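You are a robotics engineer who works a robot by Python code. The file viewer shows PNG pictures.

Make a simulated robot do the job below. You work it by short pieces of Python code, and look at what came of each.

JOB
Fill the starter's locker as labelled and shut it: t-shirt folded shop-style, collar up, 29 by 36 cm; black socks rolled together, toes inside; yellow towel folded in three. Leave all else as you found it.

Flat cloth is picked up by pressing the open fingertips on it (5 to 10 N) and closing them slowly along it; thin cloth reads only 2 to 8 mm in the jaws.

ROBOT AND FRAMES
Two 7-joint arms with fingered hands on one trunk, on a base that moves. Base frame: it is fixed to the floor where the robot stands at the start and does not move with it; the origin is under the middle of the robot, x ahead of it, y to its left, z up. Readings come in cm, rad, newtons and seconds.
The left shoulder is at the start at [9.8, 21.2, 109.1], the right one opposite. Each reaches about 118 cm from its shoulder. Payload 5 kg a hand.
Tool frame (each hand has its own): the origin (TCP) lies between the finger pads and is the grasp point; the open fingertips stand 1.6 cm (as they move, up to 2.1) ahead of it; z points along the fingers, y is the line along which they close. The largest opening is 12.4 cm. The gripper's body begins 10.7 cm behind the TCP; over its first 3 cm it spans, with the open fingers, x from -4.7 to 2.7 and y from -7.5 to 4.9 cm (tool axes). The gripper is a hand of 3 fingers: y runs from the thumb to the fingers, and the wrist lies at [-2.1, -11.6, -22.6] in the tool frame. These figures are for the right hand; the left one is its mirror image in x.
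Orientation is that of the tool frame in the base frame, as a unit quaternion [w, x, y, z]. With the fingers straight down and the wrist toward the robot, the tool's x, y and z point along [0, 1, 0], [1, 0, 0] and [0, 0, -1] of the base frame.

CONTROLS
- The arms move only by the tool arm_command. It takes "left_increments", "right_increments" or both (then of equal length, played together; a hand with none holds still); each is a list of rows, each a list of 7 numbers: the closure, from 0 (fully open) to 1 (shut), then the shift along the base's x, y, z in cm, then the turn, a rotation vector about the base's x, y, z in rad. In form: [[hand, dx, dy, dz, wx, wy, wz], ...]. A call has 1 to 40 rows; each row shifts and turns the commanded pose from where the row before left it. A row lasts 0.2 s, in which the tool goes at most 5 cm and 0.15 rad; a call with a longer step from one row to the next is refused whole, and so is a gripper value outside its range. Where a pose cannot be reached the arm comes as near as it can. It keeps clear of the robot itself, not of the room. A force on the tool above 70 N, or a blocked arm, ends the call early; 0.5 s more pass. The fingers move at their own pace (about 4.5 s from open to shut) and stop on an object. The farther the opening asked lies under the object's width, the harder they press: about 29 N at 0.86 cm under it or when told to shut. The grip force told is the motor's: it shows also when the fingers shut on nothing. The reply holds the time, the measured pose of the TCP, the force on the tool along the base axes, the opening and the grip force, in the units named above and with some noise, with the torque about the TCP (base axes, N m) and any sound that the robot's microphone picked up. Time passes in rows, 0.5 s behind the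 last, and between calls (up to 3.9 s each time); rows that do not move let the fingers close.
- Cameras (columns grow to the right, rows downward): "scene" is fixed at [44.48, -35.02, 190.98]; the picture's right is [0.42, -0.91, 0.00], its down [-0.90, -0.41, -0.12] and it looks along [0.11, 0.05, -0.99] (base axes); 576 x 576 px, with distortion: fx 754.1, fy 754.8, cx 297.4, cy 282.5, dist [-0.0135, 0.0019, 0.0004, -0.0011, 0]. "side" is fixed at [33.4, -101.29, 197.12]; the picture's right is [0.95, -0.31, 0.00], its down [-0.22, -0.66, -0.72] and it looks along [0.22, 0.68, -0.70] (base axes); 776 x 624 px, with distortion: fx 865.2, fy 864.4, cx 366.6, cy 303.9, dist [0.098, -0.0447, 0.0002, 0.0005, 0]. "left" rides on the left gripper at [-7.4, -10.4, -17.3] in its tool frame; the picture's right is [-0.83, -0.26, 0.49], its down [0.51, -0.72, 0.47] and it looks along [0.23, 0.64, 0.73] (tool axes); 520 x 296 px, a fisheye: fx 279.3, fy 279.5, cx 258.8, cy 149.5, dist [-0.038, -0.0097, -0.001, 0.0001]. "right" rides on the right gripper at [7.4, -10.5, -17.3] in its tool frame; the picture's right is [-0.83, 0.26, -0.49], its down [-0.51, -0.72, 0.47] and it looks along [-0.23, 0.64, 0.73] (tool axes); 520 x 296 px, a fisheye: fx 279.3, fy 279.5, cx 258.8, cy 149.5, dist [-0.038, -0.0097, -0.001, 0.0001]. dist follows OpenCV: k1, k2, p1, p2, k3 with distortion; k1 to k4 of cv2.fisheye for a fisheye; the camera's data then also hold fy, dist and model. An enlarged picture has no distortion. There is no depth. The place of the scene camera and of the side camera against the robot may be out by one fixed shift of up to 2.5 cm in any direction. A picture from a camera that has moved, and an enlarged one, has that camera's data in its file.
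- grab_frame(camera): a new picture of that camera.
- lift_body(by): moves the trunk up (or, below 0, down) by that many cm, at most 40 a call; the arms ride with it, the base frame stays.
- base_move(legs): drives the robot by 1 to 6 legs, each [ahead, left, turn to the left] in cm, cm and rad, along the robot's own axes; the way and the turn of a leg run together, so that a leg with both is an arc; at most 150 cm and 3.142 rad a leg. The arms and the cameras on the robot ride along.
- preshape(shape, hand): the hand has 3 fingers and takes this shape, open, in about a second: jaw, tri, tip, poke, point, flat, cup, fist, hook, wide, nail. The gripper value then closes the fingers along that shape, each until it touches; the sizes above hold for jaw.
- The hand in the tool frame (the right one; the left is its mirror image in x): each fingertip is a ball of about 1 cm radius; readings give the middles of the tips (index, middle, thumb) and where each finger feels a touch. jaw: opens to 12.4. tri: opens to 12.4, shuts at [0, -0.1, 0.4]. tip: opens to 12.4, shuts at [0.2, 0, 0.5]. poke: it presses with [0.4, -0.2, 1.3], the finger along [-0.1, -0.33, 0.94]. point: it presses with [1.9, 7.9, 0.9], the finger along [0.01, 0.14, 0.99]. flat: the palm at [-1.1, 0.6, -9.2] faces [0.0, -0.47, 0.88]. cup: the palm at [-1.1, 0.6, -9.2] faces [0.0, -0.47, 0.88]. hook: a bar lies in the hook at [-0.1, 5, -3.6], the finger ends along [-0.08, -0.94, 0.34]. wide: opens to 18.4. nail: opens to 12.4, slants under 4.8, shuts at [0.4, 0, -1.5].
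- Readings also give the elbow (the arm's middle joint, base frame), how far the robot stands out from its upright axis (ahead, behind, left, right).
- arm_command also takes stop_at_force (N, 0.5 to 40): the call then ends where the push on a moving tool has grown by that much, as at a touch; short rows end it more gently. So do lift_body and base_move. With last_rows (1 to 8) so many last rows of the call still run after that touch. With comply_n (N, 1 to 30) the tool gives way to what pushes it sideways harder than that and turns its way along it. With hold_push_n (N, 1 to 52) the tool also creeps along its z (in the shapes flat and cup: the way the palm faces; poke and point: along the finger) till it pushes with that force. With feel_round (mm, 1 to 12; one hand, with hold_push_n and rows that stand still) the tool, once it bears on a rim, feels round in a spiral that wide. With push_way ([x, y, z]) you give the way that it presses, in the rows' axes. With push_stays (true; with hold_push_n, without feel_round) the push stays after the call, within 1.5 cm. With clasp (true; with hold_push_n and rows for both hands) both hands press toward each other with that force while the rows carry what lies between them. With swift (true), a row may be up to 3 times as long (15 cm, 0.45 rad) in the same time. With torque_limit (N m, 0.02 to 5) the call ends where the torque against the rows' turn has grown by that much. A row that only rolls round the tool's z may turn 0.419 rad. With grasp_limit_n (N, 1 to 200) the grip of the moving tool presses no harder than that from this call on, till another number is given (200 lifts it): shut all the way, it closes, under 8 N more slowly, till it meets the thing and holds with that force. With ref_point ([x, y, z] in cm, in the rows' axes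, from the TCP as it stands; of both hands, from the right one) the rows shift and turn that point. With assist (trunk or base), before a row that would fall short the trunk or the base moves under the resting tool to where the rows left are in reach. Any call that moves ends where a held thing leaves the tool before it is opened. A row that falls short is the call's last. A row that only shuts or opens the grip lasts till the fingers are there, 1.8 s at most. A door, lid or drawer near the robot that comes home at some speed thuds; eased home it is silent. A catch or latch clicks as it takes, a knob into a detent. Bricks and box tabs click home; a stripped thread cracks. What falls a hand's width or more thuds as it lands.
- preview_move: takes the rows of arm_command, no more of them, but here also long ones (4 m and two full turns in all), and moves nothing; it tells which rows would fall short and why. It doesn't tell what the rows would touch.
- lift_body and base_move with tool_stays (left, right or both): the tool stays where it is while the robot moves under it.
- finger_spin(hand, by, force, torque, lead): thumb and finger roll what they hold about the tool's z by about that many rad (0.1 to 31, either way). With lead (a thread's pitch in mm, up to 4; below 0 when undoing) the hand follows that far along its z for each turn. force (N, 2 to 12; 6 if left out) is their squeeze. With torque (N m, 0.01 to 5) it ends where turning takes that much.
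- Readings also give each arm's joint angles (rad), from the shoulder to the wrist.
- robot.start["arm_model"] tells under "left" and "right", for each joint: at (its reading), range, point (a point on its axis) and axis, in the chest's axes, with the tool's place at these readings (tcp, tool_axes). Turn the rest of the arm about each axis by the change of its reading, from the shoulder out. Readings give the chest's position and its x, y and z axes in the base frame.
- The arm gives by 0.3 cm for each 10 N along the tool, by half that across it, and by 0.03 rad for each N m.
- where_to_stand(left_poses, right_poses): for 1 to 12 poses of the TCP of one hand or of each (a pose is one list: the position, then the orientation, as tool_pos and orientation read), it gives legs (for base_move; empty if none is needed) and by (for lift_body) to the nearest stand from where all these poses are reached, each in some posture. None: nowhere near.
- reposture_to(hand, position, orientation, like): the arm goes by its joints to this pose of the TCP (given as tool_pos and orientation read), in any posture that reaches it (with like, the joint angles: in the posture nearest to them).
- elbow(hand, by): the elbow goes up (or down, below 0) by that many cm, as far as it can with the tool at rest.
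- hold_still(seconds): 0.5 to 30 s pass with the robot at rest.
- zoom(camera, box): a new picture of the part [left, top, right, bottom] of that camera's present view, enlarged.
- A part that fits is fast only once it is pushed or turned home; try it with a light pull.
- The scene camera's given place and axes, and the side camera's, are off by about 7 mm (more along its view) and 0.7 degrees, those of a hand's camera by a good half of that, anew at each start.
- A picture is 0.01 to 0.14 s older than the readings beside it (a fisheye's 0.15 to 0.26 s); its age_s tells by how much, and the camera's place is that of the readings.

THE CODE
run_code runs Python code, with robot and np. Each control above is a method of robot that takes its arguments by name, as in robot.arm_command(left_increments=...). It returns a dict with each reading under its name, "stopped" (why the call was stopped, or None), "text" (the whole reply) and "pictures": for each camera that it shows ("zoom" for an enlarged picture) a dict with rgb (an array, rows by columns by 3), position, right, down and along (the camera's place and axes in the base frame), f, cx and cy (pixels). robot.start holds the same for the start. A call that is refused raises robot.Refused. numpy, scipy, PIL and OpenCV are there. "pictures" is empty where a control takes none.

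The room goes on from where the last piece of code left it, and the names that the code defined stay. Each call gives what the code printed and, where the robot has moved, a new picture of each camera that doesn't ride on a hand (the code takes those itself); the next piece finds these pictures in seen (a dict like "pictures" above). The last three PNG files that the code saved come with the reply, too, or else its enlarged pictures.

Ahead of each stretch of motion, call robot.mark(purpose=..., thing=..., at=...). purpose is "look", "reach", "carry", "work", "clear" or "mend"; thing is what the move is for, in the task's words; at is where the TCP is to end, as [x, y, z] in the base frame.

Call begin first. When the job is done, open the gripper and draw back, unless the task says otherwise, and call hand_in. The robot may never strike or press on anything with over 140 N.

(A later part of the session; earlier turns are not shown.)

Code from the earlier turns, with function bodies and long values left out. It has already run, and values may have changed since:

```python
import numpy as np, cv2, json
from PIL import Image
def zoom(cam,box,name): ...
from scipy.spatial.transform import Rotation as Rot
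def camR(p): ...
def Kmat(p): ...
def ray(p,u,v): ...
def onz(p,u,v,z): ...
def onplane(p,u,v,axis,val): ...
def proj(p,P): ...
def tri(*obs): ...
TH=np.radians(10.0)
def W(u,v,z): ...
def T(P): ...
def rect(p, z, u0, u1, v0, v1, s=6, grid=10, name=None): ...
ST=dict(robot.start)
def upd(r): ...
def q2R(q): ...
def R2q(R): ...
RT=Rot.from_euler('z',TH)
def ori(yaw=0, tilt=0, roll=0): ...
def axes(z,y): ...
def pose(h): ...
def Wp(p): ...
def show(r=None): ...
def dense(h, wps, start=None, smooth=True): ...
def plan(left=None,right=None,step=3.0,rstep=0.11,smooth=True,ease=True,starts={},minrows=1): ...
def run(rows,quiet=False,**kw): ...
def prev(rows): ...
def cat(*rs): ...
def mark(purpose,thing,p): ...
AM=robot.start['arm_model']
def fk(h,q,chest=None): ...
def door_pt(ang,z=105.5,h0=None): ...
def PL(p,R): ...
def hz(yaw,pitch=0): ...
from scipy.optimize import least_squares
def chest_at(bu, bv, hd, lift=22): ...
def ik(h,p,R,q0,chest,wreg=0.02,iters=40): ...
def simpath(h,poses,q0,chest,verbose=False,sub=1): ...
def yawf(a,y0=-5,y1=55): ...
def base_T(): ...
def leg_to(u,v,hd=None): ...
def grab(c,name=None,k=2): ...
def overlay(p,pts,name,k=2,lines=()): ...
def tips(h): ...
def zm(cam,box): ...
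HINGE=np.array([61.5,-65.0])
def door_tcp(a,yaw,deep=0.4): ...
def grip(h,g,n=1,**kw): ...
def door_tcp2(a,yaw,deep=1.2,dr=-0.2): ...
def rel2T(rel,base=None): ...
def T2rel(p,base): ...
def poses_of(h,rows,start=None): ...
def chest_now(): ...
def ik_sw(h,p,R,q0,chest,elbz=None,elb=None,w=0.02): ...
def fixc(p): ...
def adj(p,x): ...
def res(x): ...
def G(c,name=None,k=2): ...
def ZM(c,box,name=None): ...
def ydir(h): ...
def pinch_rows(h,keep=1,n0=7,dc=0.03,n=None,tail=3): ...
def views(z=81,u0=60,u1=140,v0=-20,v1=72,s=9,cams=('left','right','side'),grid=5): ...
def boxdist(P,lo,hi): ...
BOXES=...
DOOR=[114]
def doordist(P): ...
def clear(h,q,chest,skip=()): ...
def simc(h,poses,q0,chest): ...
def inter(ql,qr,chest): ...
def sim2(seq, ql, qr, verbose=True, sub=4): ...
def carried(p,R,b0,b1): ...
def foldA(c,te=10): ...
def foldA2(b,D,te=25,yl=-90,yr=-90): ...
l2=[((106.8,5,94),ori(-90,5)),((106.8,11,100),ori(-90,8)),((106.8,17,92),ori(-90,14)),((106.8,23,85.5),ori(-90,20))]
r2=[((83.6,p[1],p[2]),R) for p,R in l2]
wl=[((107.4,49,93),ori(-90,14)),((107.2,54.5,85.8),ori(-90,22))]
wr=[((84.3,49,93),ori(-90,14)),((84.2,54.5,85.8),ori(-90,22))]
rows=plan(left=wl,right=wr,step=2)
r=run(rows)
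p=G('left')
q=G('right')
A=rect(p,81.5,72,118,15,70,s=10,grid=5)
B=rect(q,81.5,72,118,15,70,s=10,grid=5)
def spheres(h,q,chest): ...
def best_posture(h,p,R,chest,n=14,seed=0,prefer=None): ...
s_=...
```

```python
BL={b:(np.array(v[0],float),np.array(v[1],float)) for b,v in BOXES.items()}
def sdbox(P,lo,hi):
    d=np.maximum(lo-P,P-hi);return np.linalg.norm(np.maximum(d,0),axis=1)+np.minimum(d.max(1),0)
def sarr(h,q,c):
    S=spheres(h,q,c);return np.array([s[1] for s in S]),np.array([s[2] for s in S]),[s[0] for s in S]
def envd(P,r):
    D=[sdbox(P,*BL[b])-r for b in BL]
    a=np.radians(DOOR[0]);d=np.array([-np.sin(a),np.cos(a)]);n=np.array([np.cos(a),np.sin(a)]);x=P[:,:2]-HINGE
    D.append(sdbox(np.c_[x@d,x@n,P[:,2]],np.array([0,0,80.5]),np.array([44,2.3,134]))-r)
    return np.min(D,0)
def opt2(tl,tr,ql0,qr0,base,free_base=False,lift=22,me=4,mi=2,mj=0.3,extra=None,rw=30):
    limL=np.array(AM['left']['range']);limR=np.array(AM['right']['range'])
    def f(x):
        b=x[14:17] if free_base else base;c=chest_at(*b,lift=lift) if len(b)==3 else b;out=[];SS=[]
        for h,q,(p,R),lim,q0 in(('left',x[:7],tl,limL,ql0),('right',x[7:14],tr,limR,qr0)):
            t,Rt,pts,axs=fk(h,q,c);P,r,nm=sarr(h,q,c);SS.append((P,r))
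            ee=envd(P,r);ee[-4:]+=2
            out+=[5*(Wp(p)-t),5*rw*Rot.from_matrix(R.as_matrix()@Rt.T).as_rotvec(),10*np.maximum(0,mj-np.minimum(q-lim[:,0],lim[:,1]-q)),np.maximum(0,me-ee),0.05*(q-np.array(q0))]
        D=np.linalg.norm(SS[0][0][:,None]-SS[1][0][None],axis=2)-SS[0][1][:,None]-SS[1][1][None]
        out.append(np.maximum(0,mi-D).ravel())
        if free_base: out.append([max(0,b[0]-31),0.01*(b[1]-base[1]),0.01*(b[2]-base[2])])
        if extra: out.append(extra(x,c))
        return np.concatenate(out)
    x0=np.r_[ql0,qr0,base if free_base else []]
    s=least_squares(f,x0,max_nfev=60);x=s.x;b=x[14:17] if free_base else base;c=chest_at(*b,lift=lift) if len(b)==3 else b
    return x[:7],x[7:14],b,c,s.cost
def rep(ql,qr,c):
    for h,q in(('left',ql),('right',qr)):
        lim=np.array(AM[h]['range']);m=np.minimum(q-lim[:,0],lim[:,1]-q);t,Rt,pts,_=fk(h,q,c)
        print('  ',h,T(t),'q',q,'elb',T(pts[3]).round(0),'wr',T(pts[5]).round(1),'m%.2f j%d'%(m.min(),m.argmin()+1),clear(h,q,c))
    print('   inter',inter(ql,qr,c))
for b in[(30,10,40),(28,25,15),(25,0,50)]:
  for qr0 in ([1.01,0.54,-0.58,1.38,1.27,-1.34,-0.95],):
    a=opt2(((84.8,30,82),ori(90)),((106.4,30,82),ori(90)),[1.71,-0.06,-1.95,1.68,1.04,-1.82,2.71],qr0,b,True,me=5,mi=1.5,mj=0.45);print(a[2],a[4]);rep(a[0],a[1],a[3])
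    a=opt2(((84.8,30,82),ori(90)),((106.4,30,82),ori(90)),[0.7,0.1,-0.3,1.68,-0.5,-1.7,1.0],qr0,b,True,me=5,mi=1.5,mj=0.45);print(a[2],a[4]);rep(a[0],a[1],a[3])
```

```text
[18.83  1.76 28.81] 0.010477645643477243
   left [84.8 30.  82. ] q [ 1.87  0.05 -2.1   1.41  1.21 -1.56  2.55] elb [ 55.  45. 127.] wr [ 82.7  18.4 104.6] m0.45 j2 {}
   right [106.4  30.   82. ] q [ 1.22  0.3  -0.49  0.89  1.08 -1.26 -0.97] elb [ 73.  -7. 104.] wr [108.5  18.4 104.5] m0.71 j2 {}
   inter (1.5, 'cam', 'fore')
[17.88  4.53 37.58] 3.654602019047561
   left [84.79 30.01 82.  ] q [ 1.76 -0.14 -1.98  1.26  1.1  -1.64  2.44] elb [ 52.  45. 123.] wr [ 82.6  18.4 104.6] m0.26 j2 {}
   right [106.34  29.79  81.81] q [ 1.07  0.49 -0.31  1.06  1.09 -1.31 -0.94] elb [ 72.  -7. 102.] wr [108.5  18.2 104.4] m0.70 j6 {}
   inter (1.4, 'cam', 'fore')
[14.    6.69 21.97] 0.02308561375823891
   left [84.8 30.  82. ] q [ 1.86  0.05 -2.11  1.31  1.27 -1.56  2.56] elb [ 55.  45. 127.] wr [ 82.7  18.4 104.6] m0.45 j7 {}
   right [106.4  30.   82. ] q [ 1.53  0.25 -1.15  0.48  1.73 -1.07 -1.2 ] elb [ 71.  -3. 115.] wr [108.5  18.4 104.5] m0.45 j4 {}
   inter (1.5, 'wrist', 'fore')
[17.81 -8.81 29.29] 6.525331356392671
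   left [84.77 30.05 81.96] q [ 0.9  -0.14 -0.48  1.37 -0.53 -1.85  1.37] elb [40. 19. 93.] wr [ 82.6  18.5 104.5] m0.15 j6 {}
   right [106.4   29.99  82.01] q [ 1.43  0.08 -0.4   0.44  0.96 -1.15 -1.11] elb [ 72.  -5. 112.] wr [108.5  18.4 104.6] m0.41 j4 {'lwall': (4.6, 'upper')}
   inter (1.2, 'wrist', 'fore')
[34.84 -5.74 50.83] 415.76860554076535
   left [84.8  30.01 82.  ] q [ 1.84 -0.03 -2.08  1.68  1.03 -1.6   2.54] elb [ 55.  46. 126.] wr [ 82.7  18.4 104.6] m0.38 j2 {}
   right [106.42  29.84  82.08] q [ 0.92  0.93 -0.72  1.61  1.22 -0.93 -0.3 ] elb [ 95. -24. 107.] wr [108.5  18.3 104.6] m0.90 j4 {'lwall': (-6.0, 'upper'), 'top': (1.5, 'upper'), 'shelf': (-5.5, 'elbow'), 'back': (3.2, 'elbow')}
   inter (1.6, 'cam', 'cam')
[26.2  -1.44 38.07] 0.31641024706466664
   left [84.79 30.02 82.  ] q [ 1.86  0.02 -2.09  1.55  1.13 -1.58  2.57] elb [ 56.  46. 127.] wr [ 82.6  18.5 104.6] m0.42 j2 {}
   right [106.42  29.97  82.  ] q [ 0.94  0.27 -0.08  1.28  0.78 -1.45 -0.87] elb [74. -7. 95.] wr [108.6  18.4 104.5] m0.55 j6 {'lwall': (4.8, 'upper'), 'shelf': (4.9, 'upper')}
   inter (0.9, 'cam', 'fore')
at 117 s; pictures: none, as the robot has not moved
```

```python
bC=(20,3,28);bn=(*base_T()[0],base_T()[1])
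tL=carried((84.8,30,95),ori(88),bC,bn);tR=carried((106.4,30,95),ori(88),bC,bn);print(tL[0],tR[0])
yt=88-28+bn[2]
eL=((107.2,56,88.5),ori(-90,18));eR=((84.2,56,88.5),ori(-90,18))
rows1=plan(left=[(*eL,0.55)],right=[(*eR,0.55)],step=0.3,rstep=0.03,ease=False,minrows=11)
wl=[((106,57,95),ori(-80,8)),((99,54,99),ori(-40)),((91,44,98),ori(-8)),(tL[0],ori(yt))]
wr=[((84,53,95),ori(-80,8)),((84,35,99),ori(-40)),((88,20,98),ori(-8)),(tR[0],ori(yt))]
rows2=plan(left=wl,right=wr,starts={'left':eL,'right':eR},step=4,rstep=0.13)
for h in rows2:
    for x in rows2[h]: x[0]=0.55
allr=cat(rows1,rows2);prev(allr)
seq=[(chest_now(),a,b) for a,b in zip(poses_of('left',allr)[10::3],poses_of('right',allr)[10::3])]+[(chest_now(),tL,tR),(chest_at(*bC),((84.8,30,95),ori(88)),((106.4,30,95),ori(88))),(chest_at(*bC),((84.8,30,82),ori(90)),((106.4,30,82),ori(90)))]
sim2(seq,ST['left_joint angles'],ST['right_joint angles']);
```

```text
[84.65 31.09 95.  ] [93.5  11.39 95.  ]
preview 29 rows: every row is in reach
left fingertips at the last pose, as now bent (base frame): [[79.7, 44.9, 94.5], [78.1, 47.2, 94.6], [77.4, 44.6, 94.8]]
right fingertips at the last pose, as now bent (base frame): [[90.4, 28.9, 94.6], [91.9, 26.6, 94.7], [89.4, 27.2, 94.9]]
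   l [107.  56.  88.] err 0.0 q [ 1.4  1.1 -1.4  1.7  2.  -0.4 -0.8] elb [ 93. 113. 120.] m0.84j4 {}
   r [84. 56. 88.] err 0.2 q [ 0.4 -0.4 -0.8  1.7 -1.3 -1.9  1.2] elb [42. 72. 88.] m0.02j2 {}
   inter (3.1, 'cam', 'cam')
   l [106.  57.  95.] err 0.0 q [ 1.7  1.2 -1.7  1.9  1.4 -0.6  0. ] elb [ 94. 113. 127.] m0.65j4 {}
   r [84. 53. 95.] err 0.0 q [ 0.5 -0.4 -0.7  2.  -1.  -1.9  0.8] elb [44. 69. 89.] m0.02j2 {}
   inter (2.3, 'cam', 'cam')
   l [103.  56.  98.] err 0.0 q [ 1.8  1.1 -1.6  2.   0.9 -0.8  0.8] elb [ 94. 112. 127.] m0.48j4 {}
   r [84. 44. 98.] err 0.0 q [ 0.6 -0.2 -0.5  2.1 -0.6 -1.9  0.5] elb [45. 59. 88.] m0.13j6 {}
   inter (2.2, 'cam', 'cam')
   l [98. 53. 99.] err 0.0 q [ 1.7  1.  -1.6  2.1  0.8 -1.2  1.3] elb [ 96. 106. 126.] m0.40j4 {}
   r [84. 33. 99.] err 0.0 q [ 0.8 -0.1 -0.3  2.  -0.1 -1.8  0.2] elb [45. 49. 89.] m0.17j6 {}
   inter (4.6, 'cam', 'cam')
   l [93. 47. 98.] err 0.0 q [ 1.9  0.7 -1.7  2.1  0.8 -1.6  1.8] elb [ 98.  92. 129.] m0.44j4 {}
   r [87. 23. 98.] err 0.0 q [ 0.9  0.2 -0.3  1.8  0.4 -1.6 -0. ] elb [41. 35. 94.] m0.36j6 {}
   inter (4.5, 'cam', 'cam')
   l [88. 38. 97.] err 0.0 q [ 2.1  0.4 -2.   1.9  1.1 -1.6  2.3] elb [ 95.  76. 136.] m0.40j6 {}
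   r [90. 15. 97.] err 0.0 q [ 1.1  0.3 -0.3  1.4  0.8 -1.5 -0.4] elb [ 43.  29. 100.] m0.48j6 {}
   inter (3.1, 'cam', 'cam')
   l [85. 31. 95.] err 0.0 q [ 2.   0.1 -2.   1.6  1.3 -1.7  2.5] elb [ 89.  66. 136.] m0.35j6 {}
   r [94. 11. 95.] err 0.0 q [ 1.2  0.3 -0.3  1.1  0.9 -1.5 -0.8] elb [ 47.  27. 105.] m0.51j6 {}
   inter (0.5, 'cam', 'fore')
   l [85. 31. 95.] err 0.0 q [ 2.   0.1 -2.   1.6  1.3 -1.7  2.5] elb [ 89.  66. 136.] m0.35j6 {}
   r [94. 11. 95.] err 0.0 q [ 1.2  0.3 -0.3  1.1  0.9 -1.5 -0.8] elb [ 47.  27. 105.] m0.51j6 {}
   inter (0.5, 'cam', 'fore')
   l [85. 30. 95.] err 0.0 q [ 2.   0.1 -2.   1.6  1.3 -1.7  2.5] elb [ 55.  49. 136.] m0.35j6 {}
   r [106.  30.  95.] err 0.0 q [ 1.2  0.3 -0.3  1.1  0.9 -1.5 -0.8] elb [ 74.  -6. 104.] m0.50j6 {}
   inter (0.6, 'cam', 'fore')
   l [85. 30. 82.] err 0.0 q [ 1.8  0.1 -2.   1.5  1.1 -1.7  2.6] elb [ 56.  48. 124.] m0.35j6 {}
   r [106.  30.  82.] err 0.0 q [ 1.2  0.2 -0.3  1.   0.9 -1.3 -1. ] elb [ 71.  -5. 102.] m0.64j2 {}
   inter (0.4, 'cam', 'fore')
at 117 s; pictures: scene, side
```

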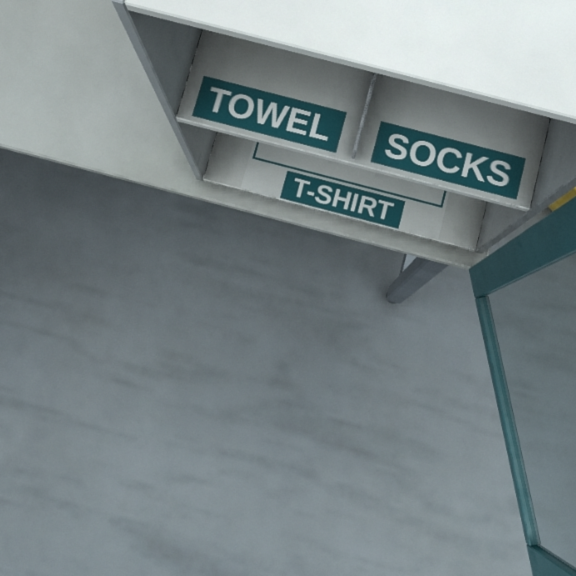

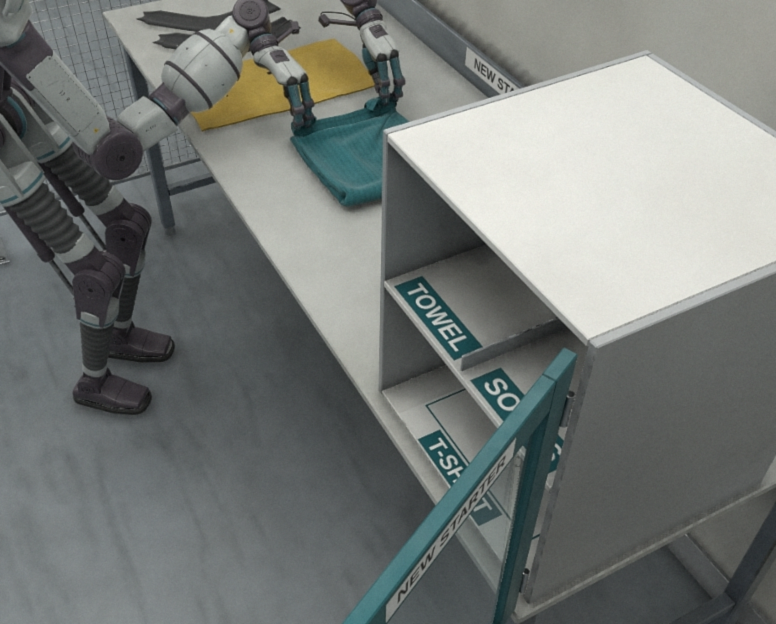

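```python
mark('clear','t-shirt',eR[0])
r=run(rows1,quiet=True)
mark('reach','t-shirt',(106.4,30,82))
r=run(rows2)
print(inter(ST['left_joint angles'],ST['right_joint angles'],chest_now()))
G('left','a.png');G('right','b.png');ZM('side',[230,20,460,250],'c.png');
```

```text
t 124.3 stopped: None | base [19.2, 83.72, -0.485] trunk [-49.9, 6.4]
 left: p [84.65 31.11 95.06] y [0.93 0.38 0.  ] z [ 0. -0. -1.] F [-0.1  0.   0. ] w 5.29 gf 0.1 elb [ 91.  68. 126.] q [ 1.82  0.19 -1.75  1.59  1.06 -1.89  2.44]
 right: p [93.48 11.22 95.04] y [0.92 0.38 0.01] z [ 0.01 -0.   -1.  ] F [ 0.5 -0.2 -0.2] w 5.49 gf 0.0 elb [ 46.  25. 106.] q [ 1.25  0.33 -0.41  1.12  1.02 -1.45 -0.79]
(1.5, 'cam', 'fore')
at 124 s; pictures: scene, side, a.png, b.png, c.png
```

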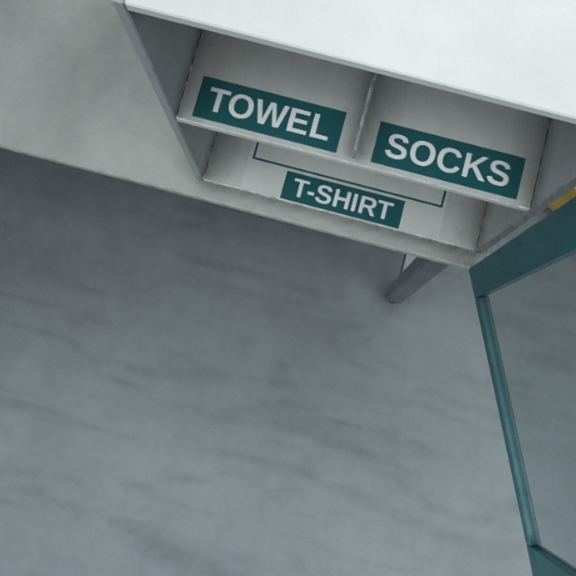

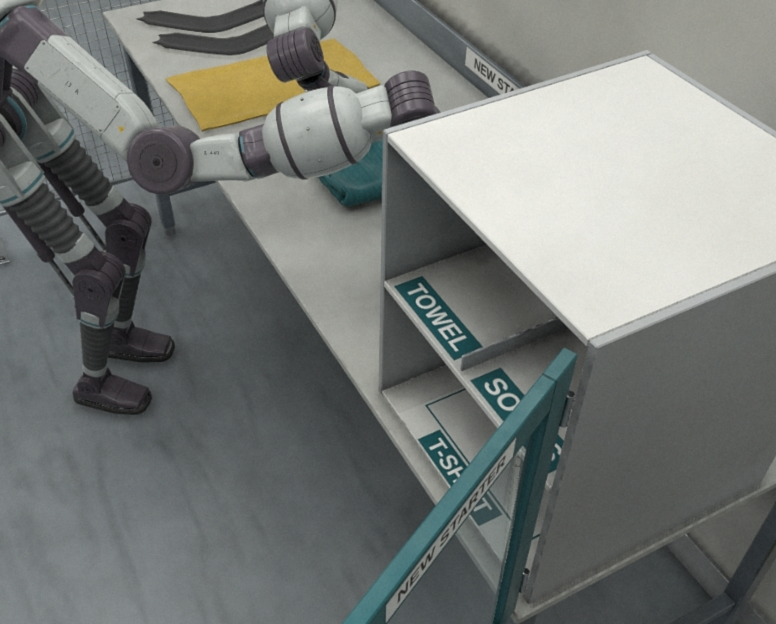

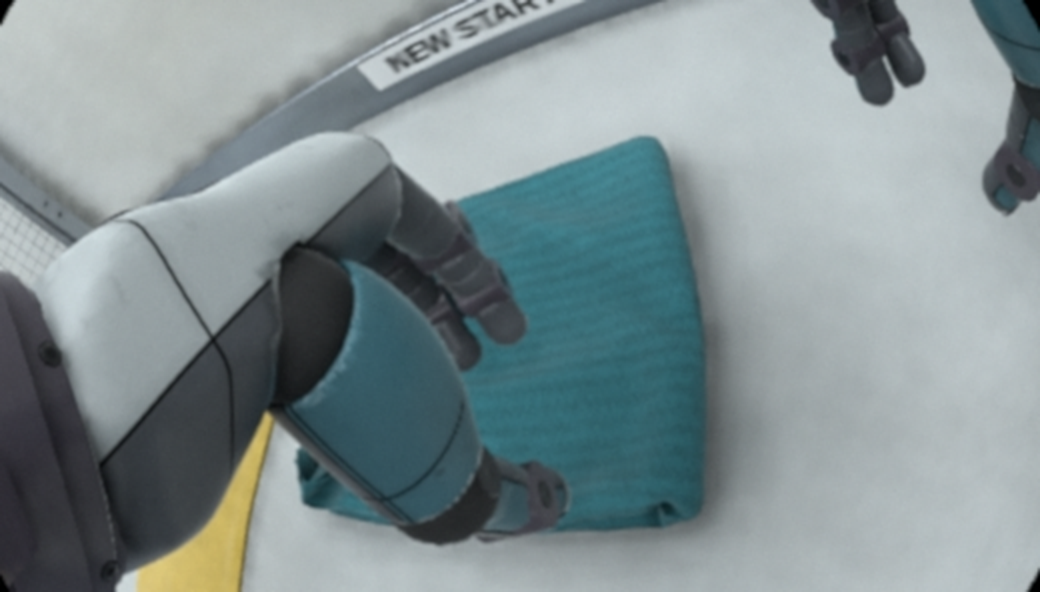

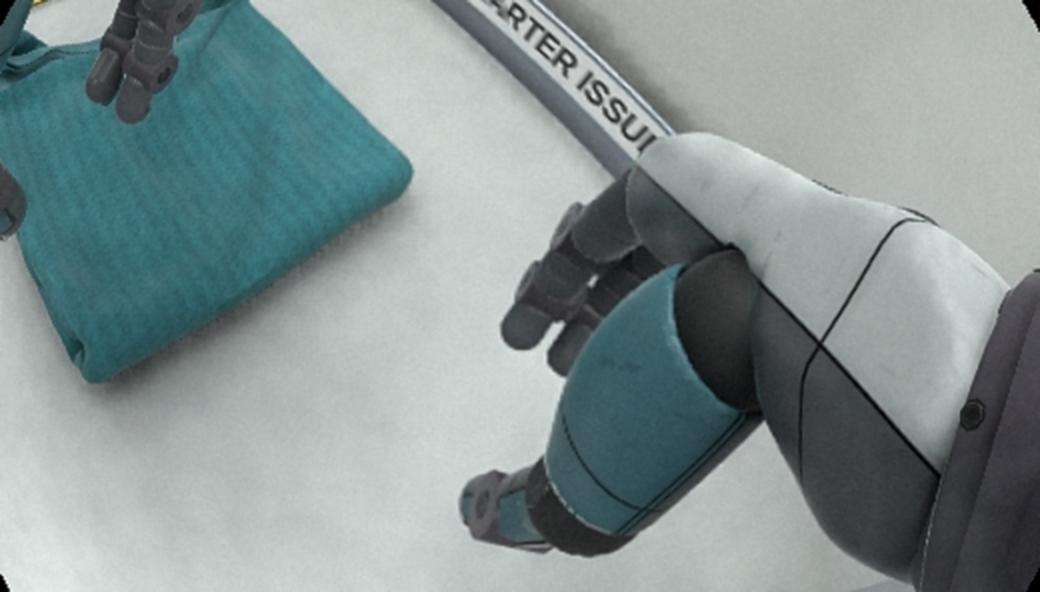

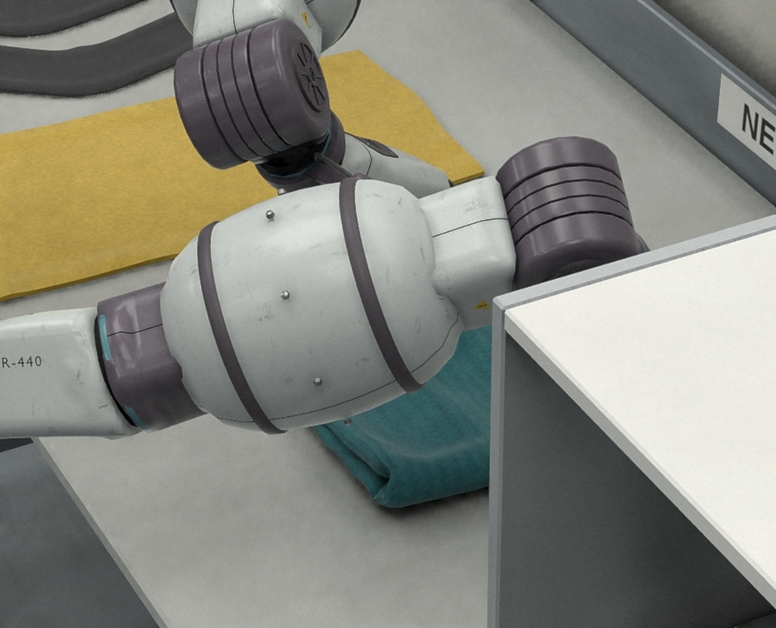

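```python
def leg_to(u,v,hd=None,frm=None):
    if frm is None: x,y,h=ST['robot x, y, heading']
    else: x,y=W(frm[0],frm[1],0)[:2];h=np.radians(frm[2])+TH
    d=W(u,v,0)[:2]-[x,y];th=0.0 if hd is None else float(np.radians(hd)+TH-h)
    k=1 if abs(th)<1e-6 else (th/2)/np.sin(th/2);a=h+th/2
    return [float(k*d@[np.cos(a),np.sin(a)]),float(k*d@[-np.sin(a),np.cos(a)]),th]
pF=G('left');A=rect(pF,81.5,75,115,18,68,s=14,grid=2)
r=upd(robot.base_move(legs=[leg_to(20,2.5,28)]));show(r);print(base_T())
p=G('left','a.png');q=G('right','b.png')
B=rect(p,81.5,75,115,18,68,s=14,grid=2);C=rect(q,81.5,75,115,18,68,s=14,grid=2)
Image.fromarray(np.vstack([np.hstack([A,B]),np.hstack([C,rect(G('side'),81.5,75,115,18,68,s=14,grid=2)])])).save('c.png')
```

```text
t 131.7 stopped: None | base [18.72, 5.92, 0.65] trunk [-49.9, 6.4]
 left: p [84.71 29.02 95.05] y [0.05 1.   0.  ] z [ 0.  0. -1.] F [ 0.  -0.3  0. ] w 5.29 gf 0.1 elb [ 54.  50. 126.] q [ 1.82  0.19 -1.75  1.59  1.06 -1.89  2.44]
 right: p [106.46  28.66  94.99] y [0.05 1.   0.01] z [ 0.    0.01 -1.  ] F [ 0.4  0.3 -0.3] w 5.49 gf 0.2 elb [ 74.  -9. 106.] q [ 1.25  0.33 -0.41  1.12  1.02 -1.45 -0.79]
  > cut short: leg 1
(array([19.46,  2.58]), np.float64(27.24225668350351))
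at 132 s; pictures: scene, side, a.png, b.png, c.png
```

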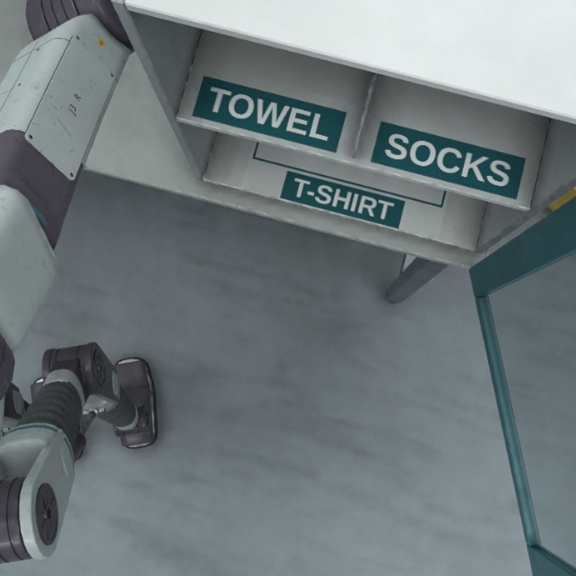

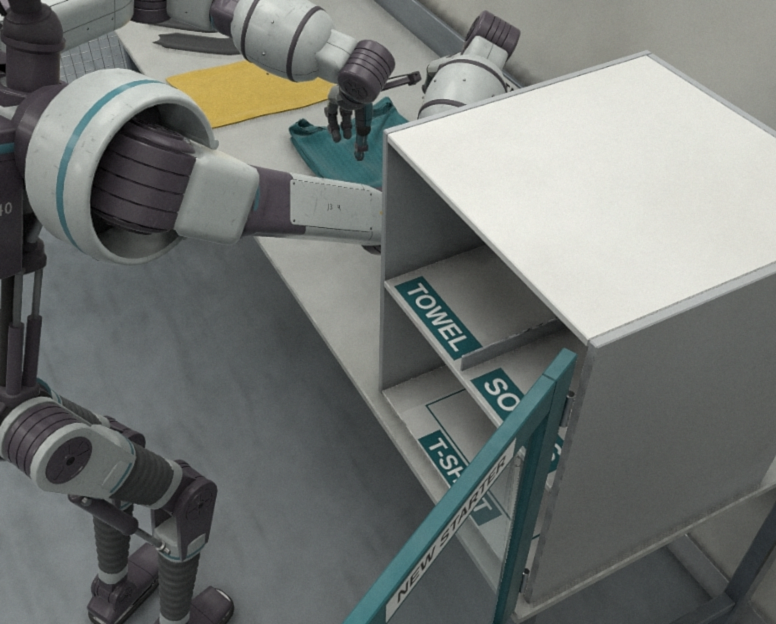

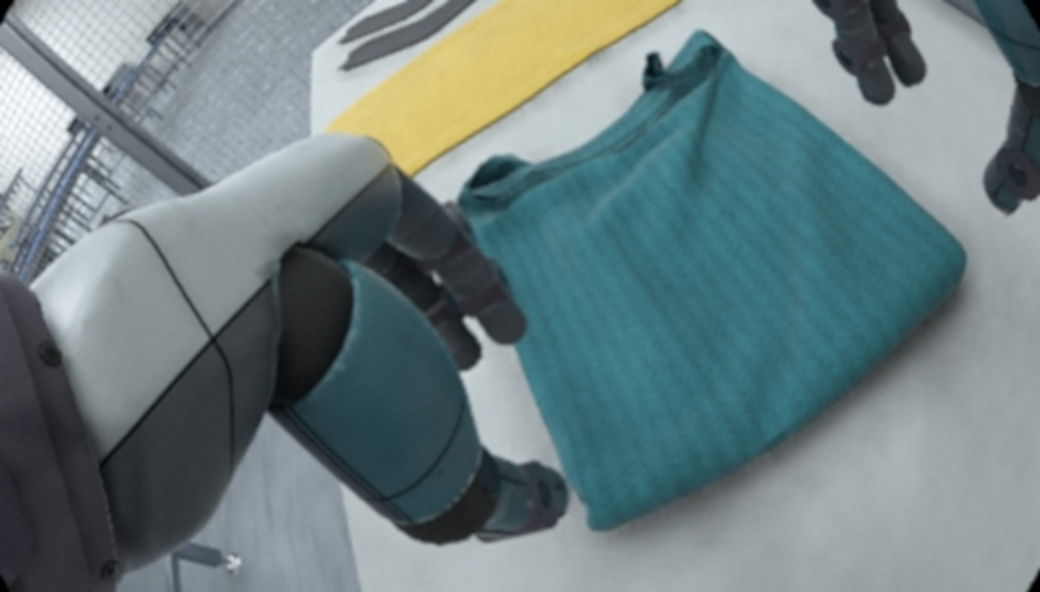

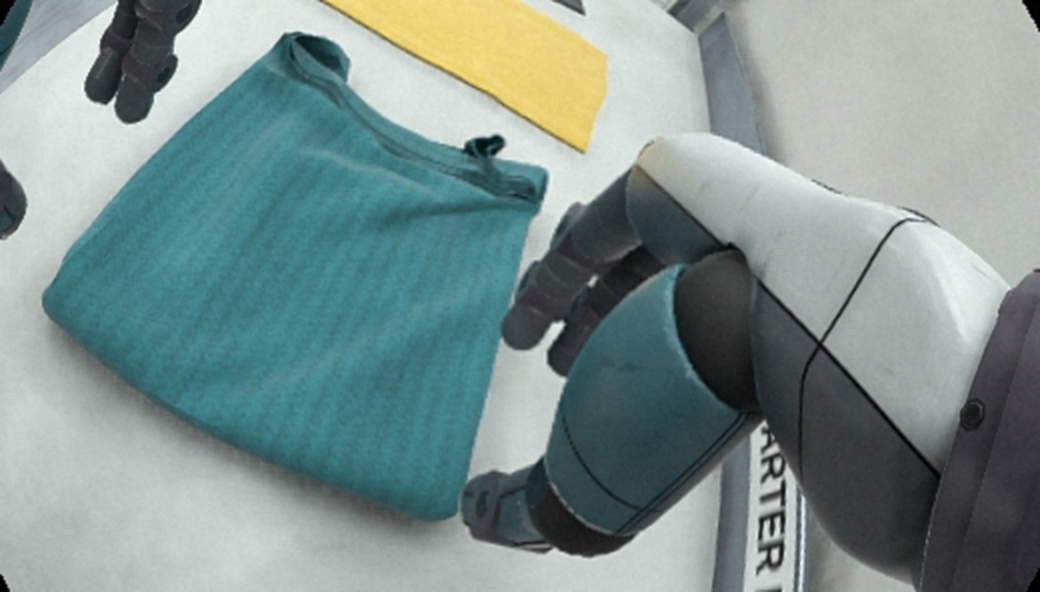

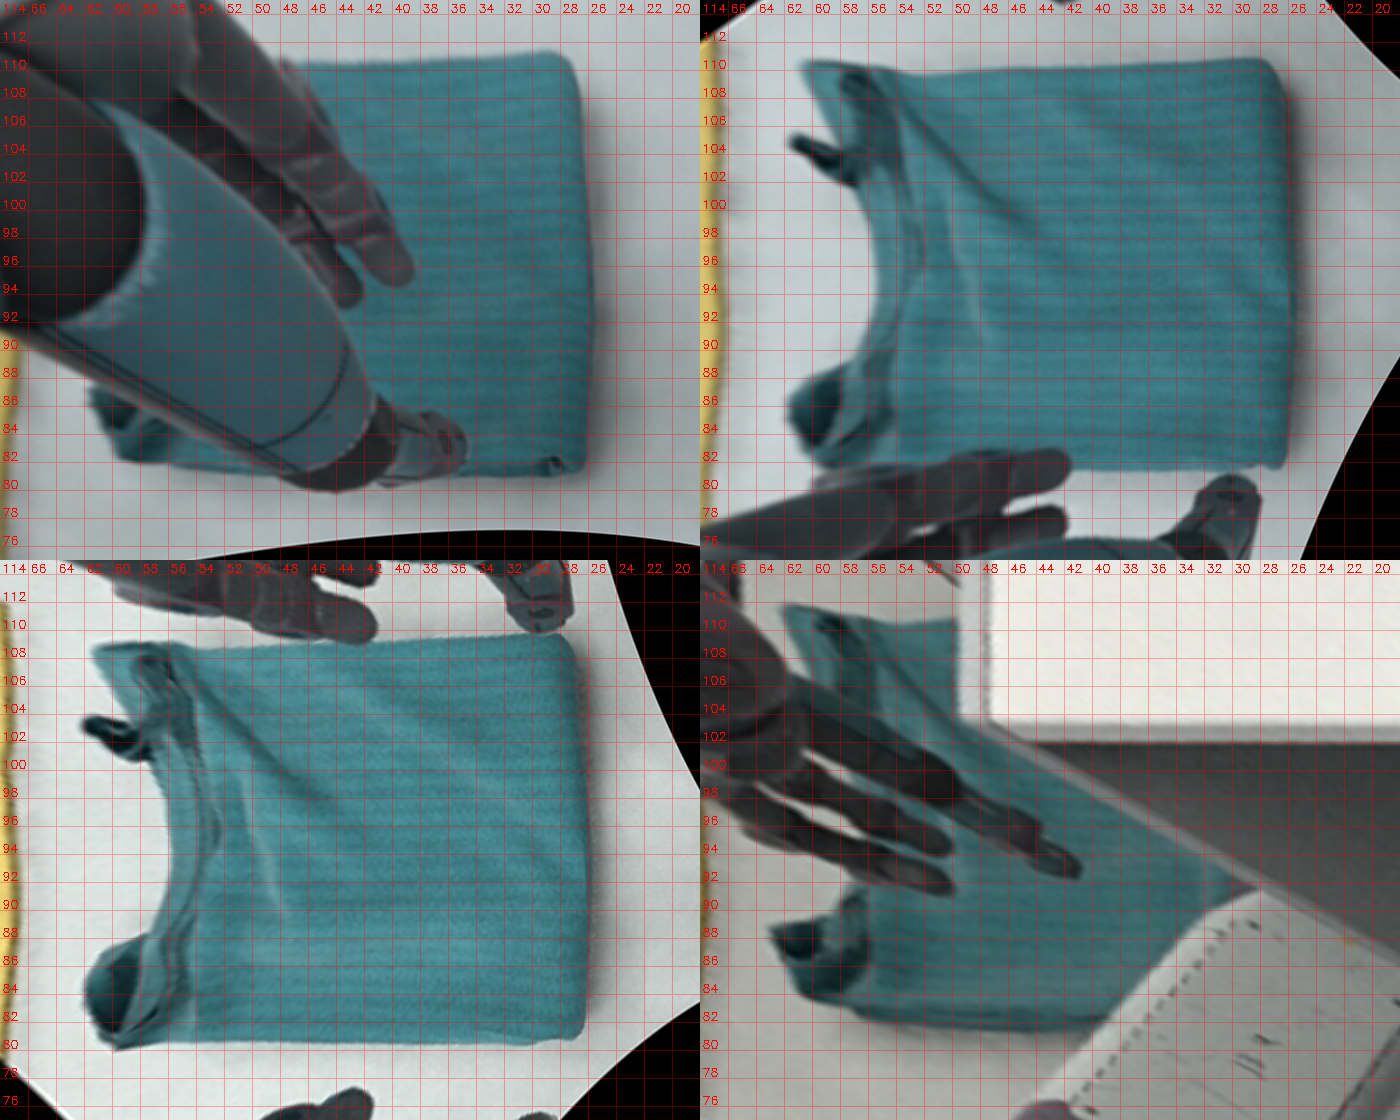

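```python
print(r['text']);print({k:v for k,v in r.items() if k not in('text','pictures') and not k.startswith(('left','right'))})
print(clear('right',ST['right_joint angles'],chest_now()))
ZM('scene',[0,0,200,200],'a.png');ZM('left',[260,0,460,160],'b.png');ZM('right',[100,0,320,140],'c.png');
```

```text
t: 131.7
left_tool_pos: [78.38, 43.29, 95.05]
left_orientation: [0.001, -0.063, 0.998, 0.002]
left_force: [0.1, -0.3, 0.0]
left_ft_torque: [0.05, 0.0, 0.01]
left_grip_width: 5.29
left_grip_force: 0.1
left_shape: jaw
left_fingertips: [[-0.78, 3.77, 0.5], [1.63, 3.79, 0.53], [-0.04, -3.69, 0.4]]
left_joint angles: [1.82, 0.19, -1.745, 1.59, 1.063, -1.888, 2.438]
left_elbow: [44.01, 58.99, 126.19]
right_tool_pos: [99.87, 46.71, 94.99]
right_orientation: [0.002, -0.064, 0.998, 0.004]
right_force: [0.3, 0.4, -0.3]
right_ft_torque: [-0.03, 0.05, 0.03]
right_grip_width: 5.49
right_grip_force: 0.2
right_shape: jaw
right_fingertips: [[0.87, 3.91, 0.44], [-1.6, 3.75, 0.52], [0.0, -3.87, 0.29]]
right_joint angles: [1.255, 0.326, -0.408, 1.119, 1.021, -1.447, -0.789]
right_elbow: [74.11, 4.2, 105.81]
trunk travel left (down, up): [-49.9, 6.4]
robot x, y, heading: [18.72, 5.92, 0.65]
stands out: [96.0, 26.0, 34.0, 44.0]
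chest position: [20.96, 7.95, 131.91]
chest axes: [[0.7506, 0.5689, -0.3361], [-0.604, 0.797, 0.0003], [0.2681, 0.2028, 0.9418]]
cut short: leg 1
{'stopped': None, 't': 131.7, 'trunk travel left (down, up)': [-49.9, 6.4], 'robot x, y, heading': [18.72, 5.92, 0.65], 'stands out': [96.0, 26.0, 34.0, 44.0], 'chest position': [20.96, 7.95, 131.91], 'chest axes': [[0.7506, 0.5689, -0.3361], [-0.604, 0.797, 0.0003], [0.2681, 0.2028, 0.9418]], 'cut short': 'leg 1'}
{'lwall': (3.4, 'elbow'), 'shelf': (3.4, 'elbow')}
at 132 s; pictures: a.png, b.png, c.png
```

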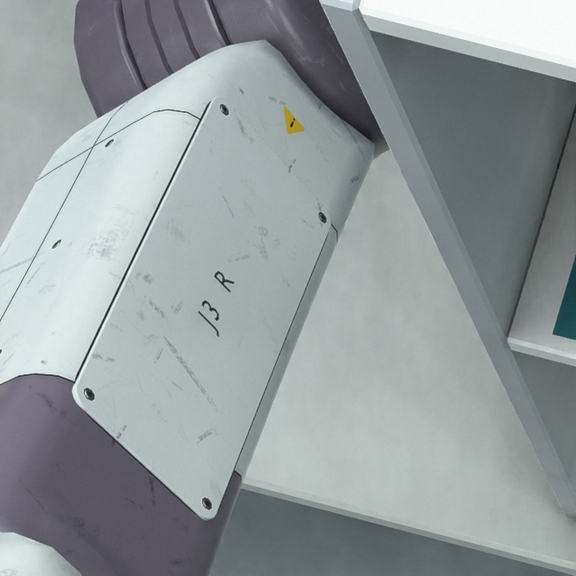

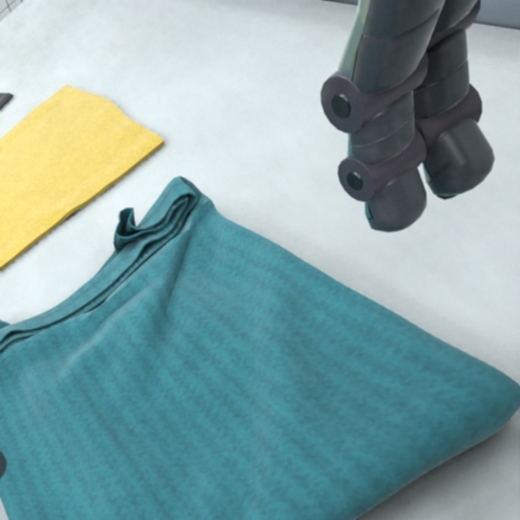

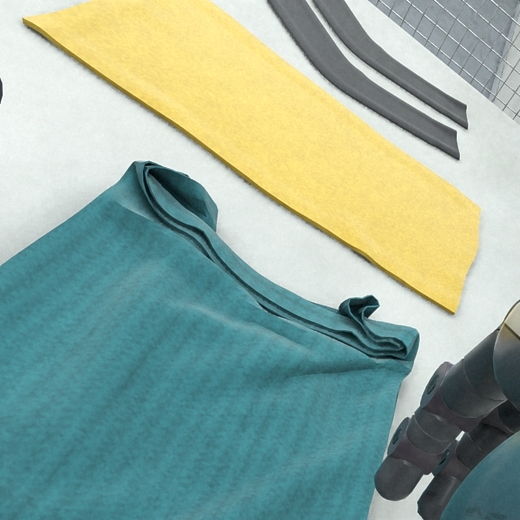

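```python
wl=[((84.7,28.6,88),ori(90,5),0.65),((84.7,28.6,82.7),ori(90,9),0.65)];wr=[((106.3,29.2,88),ori(90,5),0.65),((106.3,29.2,82.7),ori(90,9),0.65)]
rows=plan(left=wl,right=wr,step=2);prev(rows)
sim2([(chest_now(),a[:2],b[:2]) for a,b in zip(wl,wr)],ST['left_joint angles'],ST['right_joint angles']);
```

```text
preview 8 rows: every row is in reach
left fingertips at the last pose, as now bent (base frame): [[78.5, 46.8, 82.8], [76.2, 46.4, 82.8], [79.0, 39.3, 81.7]]
right fingertips at the last pose, as now bent (base frame): [[97.9, 50.8, 82.9], [100.4, 51.3, 82.9], [100.2, 43.5, 81.9]]
   l [85. 29. 88.] err 0.0 q [ 1.9  0.1 -2.   1.5  1.2 -1.7  2.6] elb [ 57.  45. 129.] m0.29j6 {}
   r [106.  29.  88.] err 0.0 q [ 1.2  0.3 -0.4  1.   1.1 -1.3 -0.9] elb [ 72.  -9. 103.] m0.67j6 {'lwall': (3.5, 'elbow'), 'shelf': (3.6, 'elbow')}
   inter (0.4, 'cam', 'fore')
   l [85. 29. 83.] err 0.0 q [ 1.8  0.  -2.1  1.4  1.1 -1.8  2.6] elb [ 57.  43. 125.] m0.25j6 {}
   r [106.  29.  83.] err 0.0 q [ 1.1  0.3 -0.3  1.   1.1 -1.3 -1.1] elb [ 71.  -9. 101.] m0.69j2 {'lwall': (3.5, 'elbow'), 'shelf': (4.2, 'elbow')}
   inter (0.2, 'cam', 'fore')
at 132 s; pictures: scene, side
```

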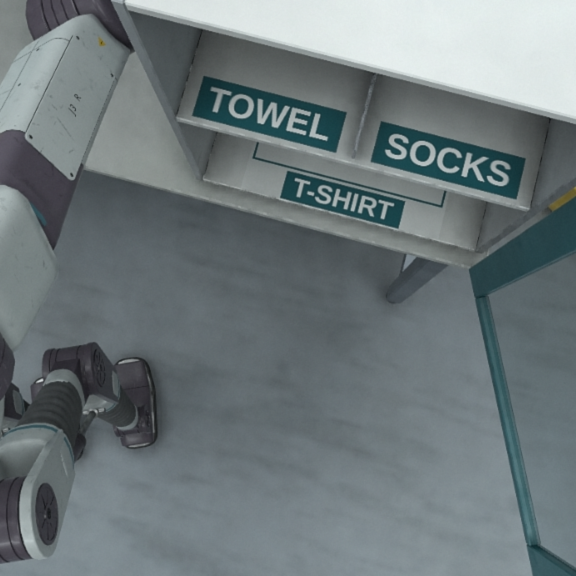

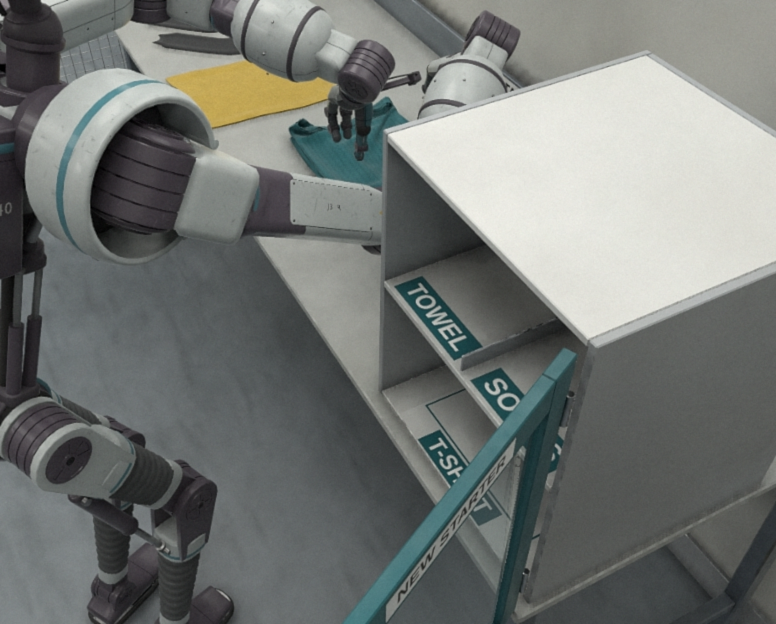

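```python
VC=-43.0
def hand_or(yaw,tilt,spin):
    R=ori(yaw,tilt);return Rot.from_rotvec(np.radians(spin)*R.apply([0,0.6,0.8]))*R
def opt_in(uT=101.5,zT=86.3,half=10.8,x0=None,lift=22,me=2.5):
    limL=np.array(AM['left']['range']);limR=np.array(AM['right']['range'])
    def f(x):
        c=chest_at(x[14],VC,0,lift);out=[];SS=[]
        for h,q,sg,lim in(('left',x[:7],1,limL),('right',x[7:14],-1,limR)):
            t,Rt,pts,axs=fk(h,q,c);P,r,nm=sarr(h,q,c);SS.append((P,r));ee=envd(P,r);ee[-4:]+=2
            sh=sdbox(P,np.array([55,VC-14.5,80]),np.array([98,VC+14.5,85]))-r;sh[-4:]=9
            dv=T(Rot.from_matrix(Rt@ori(0,42).as_matrix().T).as_rotvec())
            out+=[5*(W(uT,VC+sg*half,zT)-t),dv*[2.5,2.5,2.5],10*np.maximum(0,0.25-np.minimum(q-lim[:,0],lim[:,1]-q)),np.maximum(0,me-ee),np.maximum(0,1-sh),0.03*(q-x0[:7] if sg>0 else q-x0[7:14])]
        D=np.linalg.norm(SS[0][0][:,None]-SS[1][0][None],axis=2)-SS[0][1][:,None]-SS[1][1][None]
        out+=[np.maximum(0,1.8-D).ravel(),[0.01*(x[14]-15)]]
        return np.concatenate(out)
    s=least_squares(f,x0,max_nfev=80);x=s.x;c=chest_at(x[14],VC,0,lift);print('cost',round(s.cost,2),'base u',x[14].round(1));rep(x[:7],x[7:14],c)
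    for h,q in(('left',x[:7]),('right',x[7:14])):
        Rt=fk(h,q,c)[1];print('   ',h,'dev',np.degrees(T(Rot.from_matrix(Rt@ori(0,42).as_matrix().T).as_rotvec())))
    return x
qq=[0.6,0.0,0,1.3,0,-0.2,0.0]
X1=opt_in(x0=np.r_[qq,qq,15])
X2=opt_in(x0=np.r_[qq[:6],0.4,qq[:6],-0.4,15])
X3=opt_in(x0=np.r_[qq[:6],0.4,qq[:6],0.4,15])
```

```text
cost 2.89 base u 11.3
   left [101.51 -32.2   86.3 ] q [ 0.7  -0.22  0.05  1.53 -0.18 -0.6  -0.35] elb [ 36. -32.  89.] wr [ 79.  -31.5  98.2] m0.18 j2 {'lwall': (2.1, 'wrist'), 'shelf': (1.9, 'wrist'), 'floor': (4.2, 'fore')}
   right [101.51 -53.8   86.3 ] q [ 0.7  -0.24  0.06  1.53 -0.35 -0.63  0.25] elb [ 36. -53.  89.] wr [ 79.  -54.2  98.2] m0.16 j2 {'rwall': (2.4, 'wrist'), 'shelf': (1.9, 'wrist'), 'floor': (4.3, 'fore'), 'door': (2.4, 'fore')}
   inter (1.6, 'cam', 'cam')
    left dev [16.41  6.08 -3.96]
    right dev [ 9.3   7.6  -8.51]
cost 4.13 base u 13.7
   left [101.51 -32.2   86.3 ] q [ 0.65 -0.23  0.04  1.6  -0.29 -0.66  0.2 ] elb [ 36. -33.  88.] wr [ 79.1 -31.2  98.4] m0.17 j2 {'lwall': (1.8, 'wrist'), 'shelf': (1.8, 'wrist'), 'floor': (4.0, 'fore'), 'table': (4.8, 'fore')}
   right [101.51 -53.8   86.29] q [ 0.65 -0.25  0.06  1.6  -0.18 -0.62 -0.35] elb [ 36. -53.  88.] wr [ 79.1 -54.5  98.3] m0.15 j2 {'rwall': (2.1, 'wrist'), 'shelf': (1.8, 'wrist'), 'floor': (4.0, 'fore'), 'table': (4.9, 'fore'), 'door': (2.3, 'fore')}
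   inter (1.6, 'cam', 'cam')
    left dev [-8.92  8.23  6.82]
    right dev [-14.7    6.43   3.07]
cost 3.87 base u 13.2
   left [101.51 -32.2   86.29] q [ 0.66 -0.22  0.03  1.58 -0.17 -0.62 -0.33] elb [ 36. -32.  88.] wr [ 79.1 -31.4  98.3] m0.18 j2 {'lwall': (2.0, 'wrist'), 'shelf': (1.9, 'wrist'), 'floor': (4.0, 'fore'), 'table': (4.8, 'fore')}
   right [101.52 -53.8   86.29] q [ 0.66 -0.25  0.07  1.58 -0.28 -0.64  0.11] elb [ 36. -52.  88.] wr [ 79.1 -54.7  98.3] m0.15 j2 {'rwall': (1.9, 'wrist'), 'shelf': (1.9, 'wrist'), 'floor': (4.2, 'fore'), 'door': (2.3, 'fore')}
   inter (1.5, 'cam', 'cam')
    left dev [15.33  6.37 -3.73]
    right dev [ 6.64  7.91 -6.07]
at 132 s; pictures: none, as the robot has not moved
```

```python
mark('reach','t-shirt',wr[-1][0])
rows=cat(rows,{h+'_increments':[[0.65,0,0,0,0,0,0]]*3 for h in('left','right')})
r=run(rows);print(tips('left'),tips('right'),r.get('left_mean force'),r.get('right_mean force'))
print(clear('right',ST['right_joint angles'],chest_now()),inter(ST['left_joint angles'],ST['right_joint angles'],chest_now()))
ZM('left',[200,130,350,280],'a.png');ZM('right',[170,130,320,280],'b.png');ZM('side',[290,130,400,230],'c.png');
```

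```text
t 134.7 stopped: None | base [18.71, 5.93, 0.648] trunk [-49.9, 6.4]
 left: p [84.65 28.58 82.71] y [0.   0.99 0.16] z [ 0.    0.16 -0.99] F [-0.2 -0.3  0.7] w 4.3 gf 0.1 elb [ 55.  45. 119.] q [ 1.68  0.07 -1.89  1.41  0.92 -1.88  2.52]
 right: p [106.19  29.18  82.78] y [-0.    0.99  0.15] z [ 0.01  0.15 -0.99] F [0.2 0.2 0.2] w 4.39 gf 0.1 elb [ 70.  -9. 101.] q [ 1.14  0.29 -0.34  0.97  1.12 -1.26 -1.06]
[[85.42 31.75 82.69]
 [83.06 31.8  82.7 ]
 [84.68 25.34 81.71]] [[105.32  32.29  82.7 ]
 [107.77  32.43  82.74]
 [106.25  26.08  81.98]] [-0.06, -0.22, 0.66] [0.21, 0.25, 0.44]
{'lwall': (3.5, 'elbow'), 'shelf': (4.2, 'elbow')} (0.0, 'cam', 'fore')
at 135 s; pictures: scene, side, a.png, b.png, c.png
```

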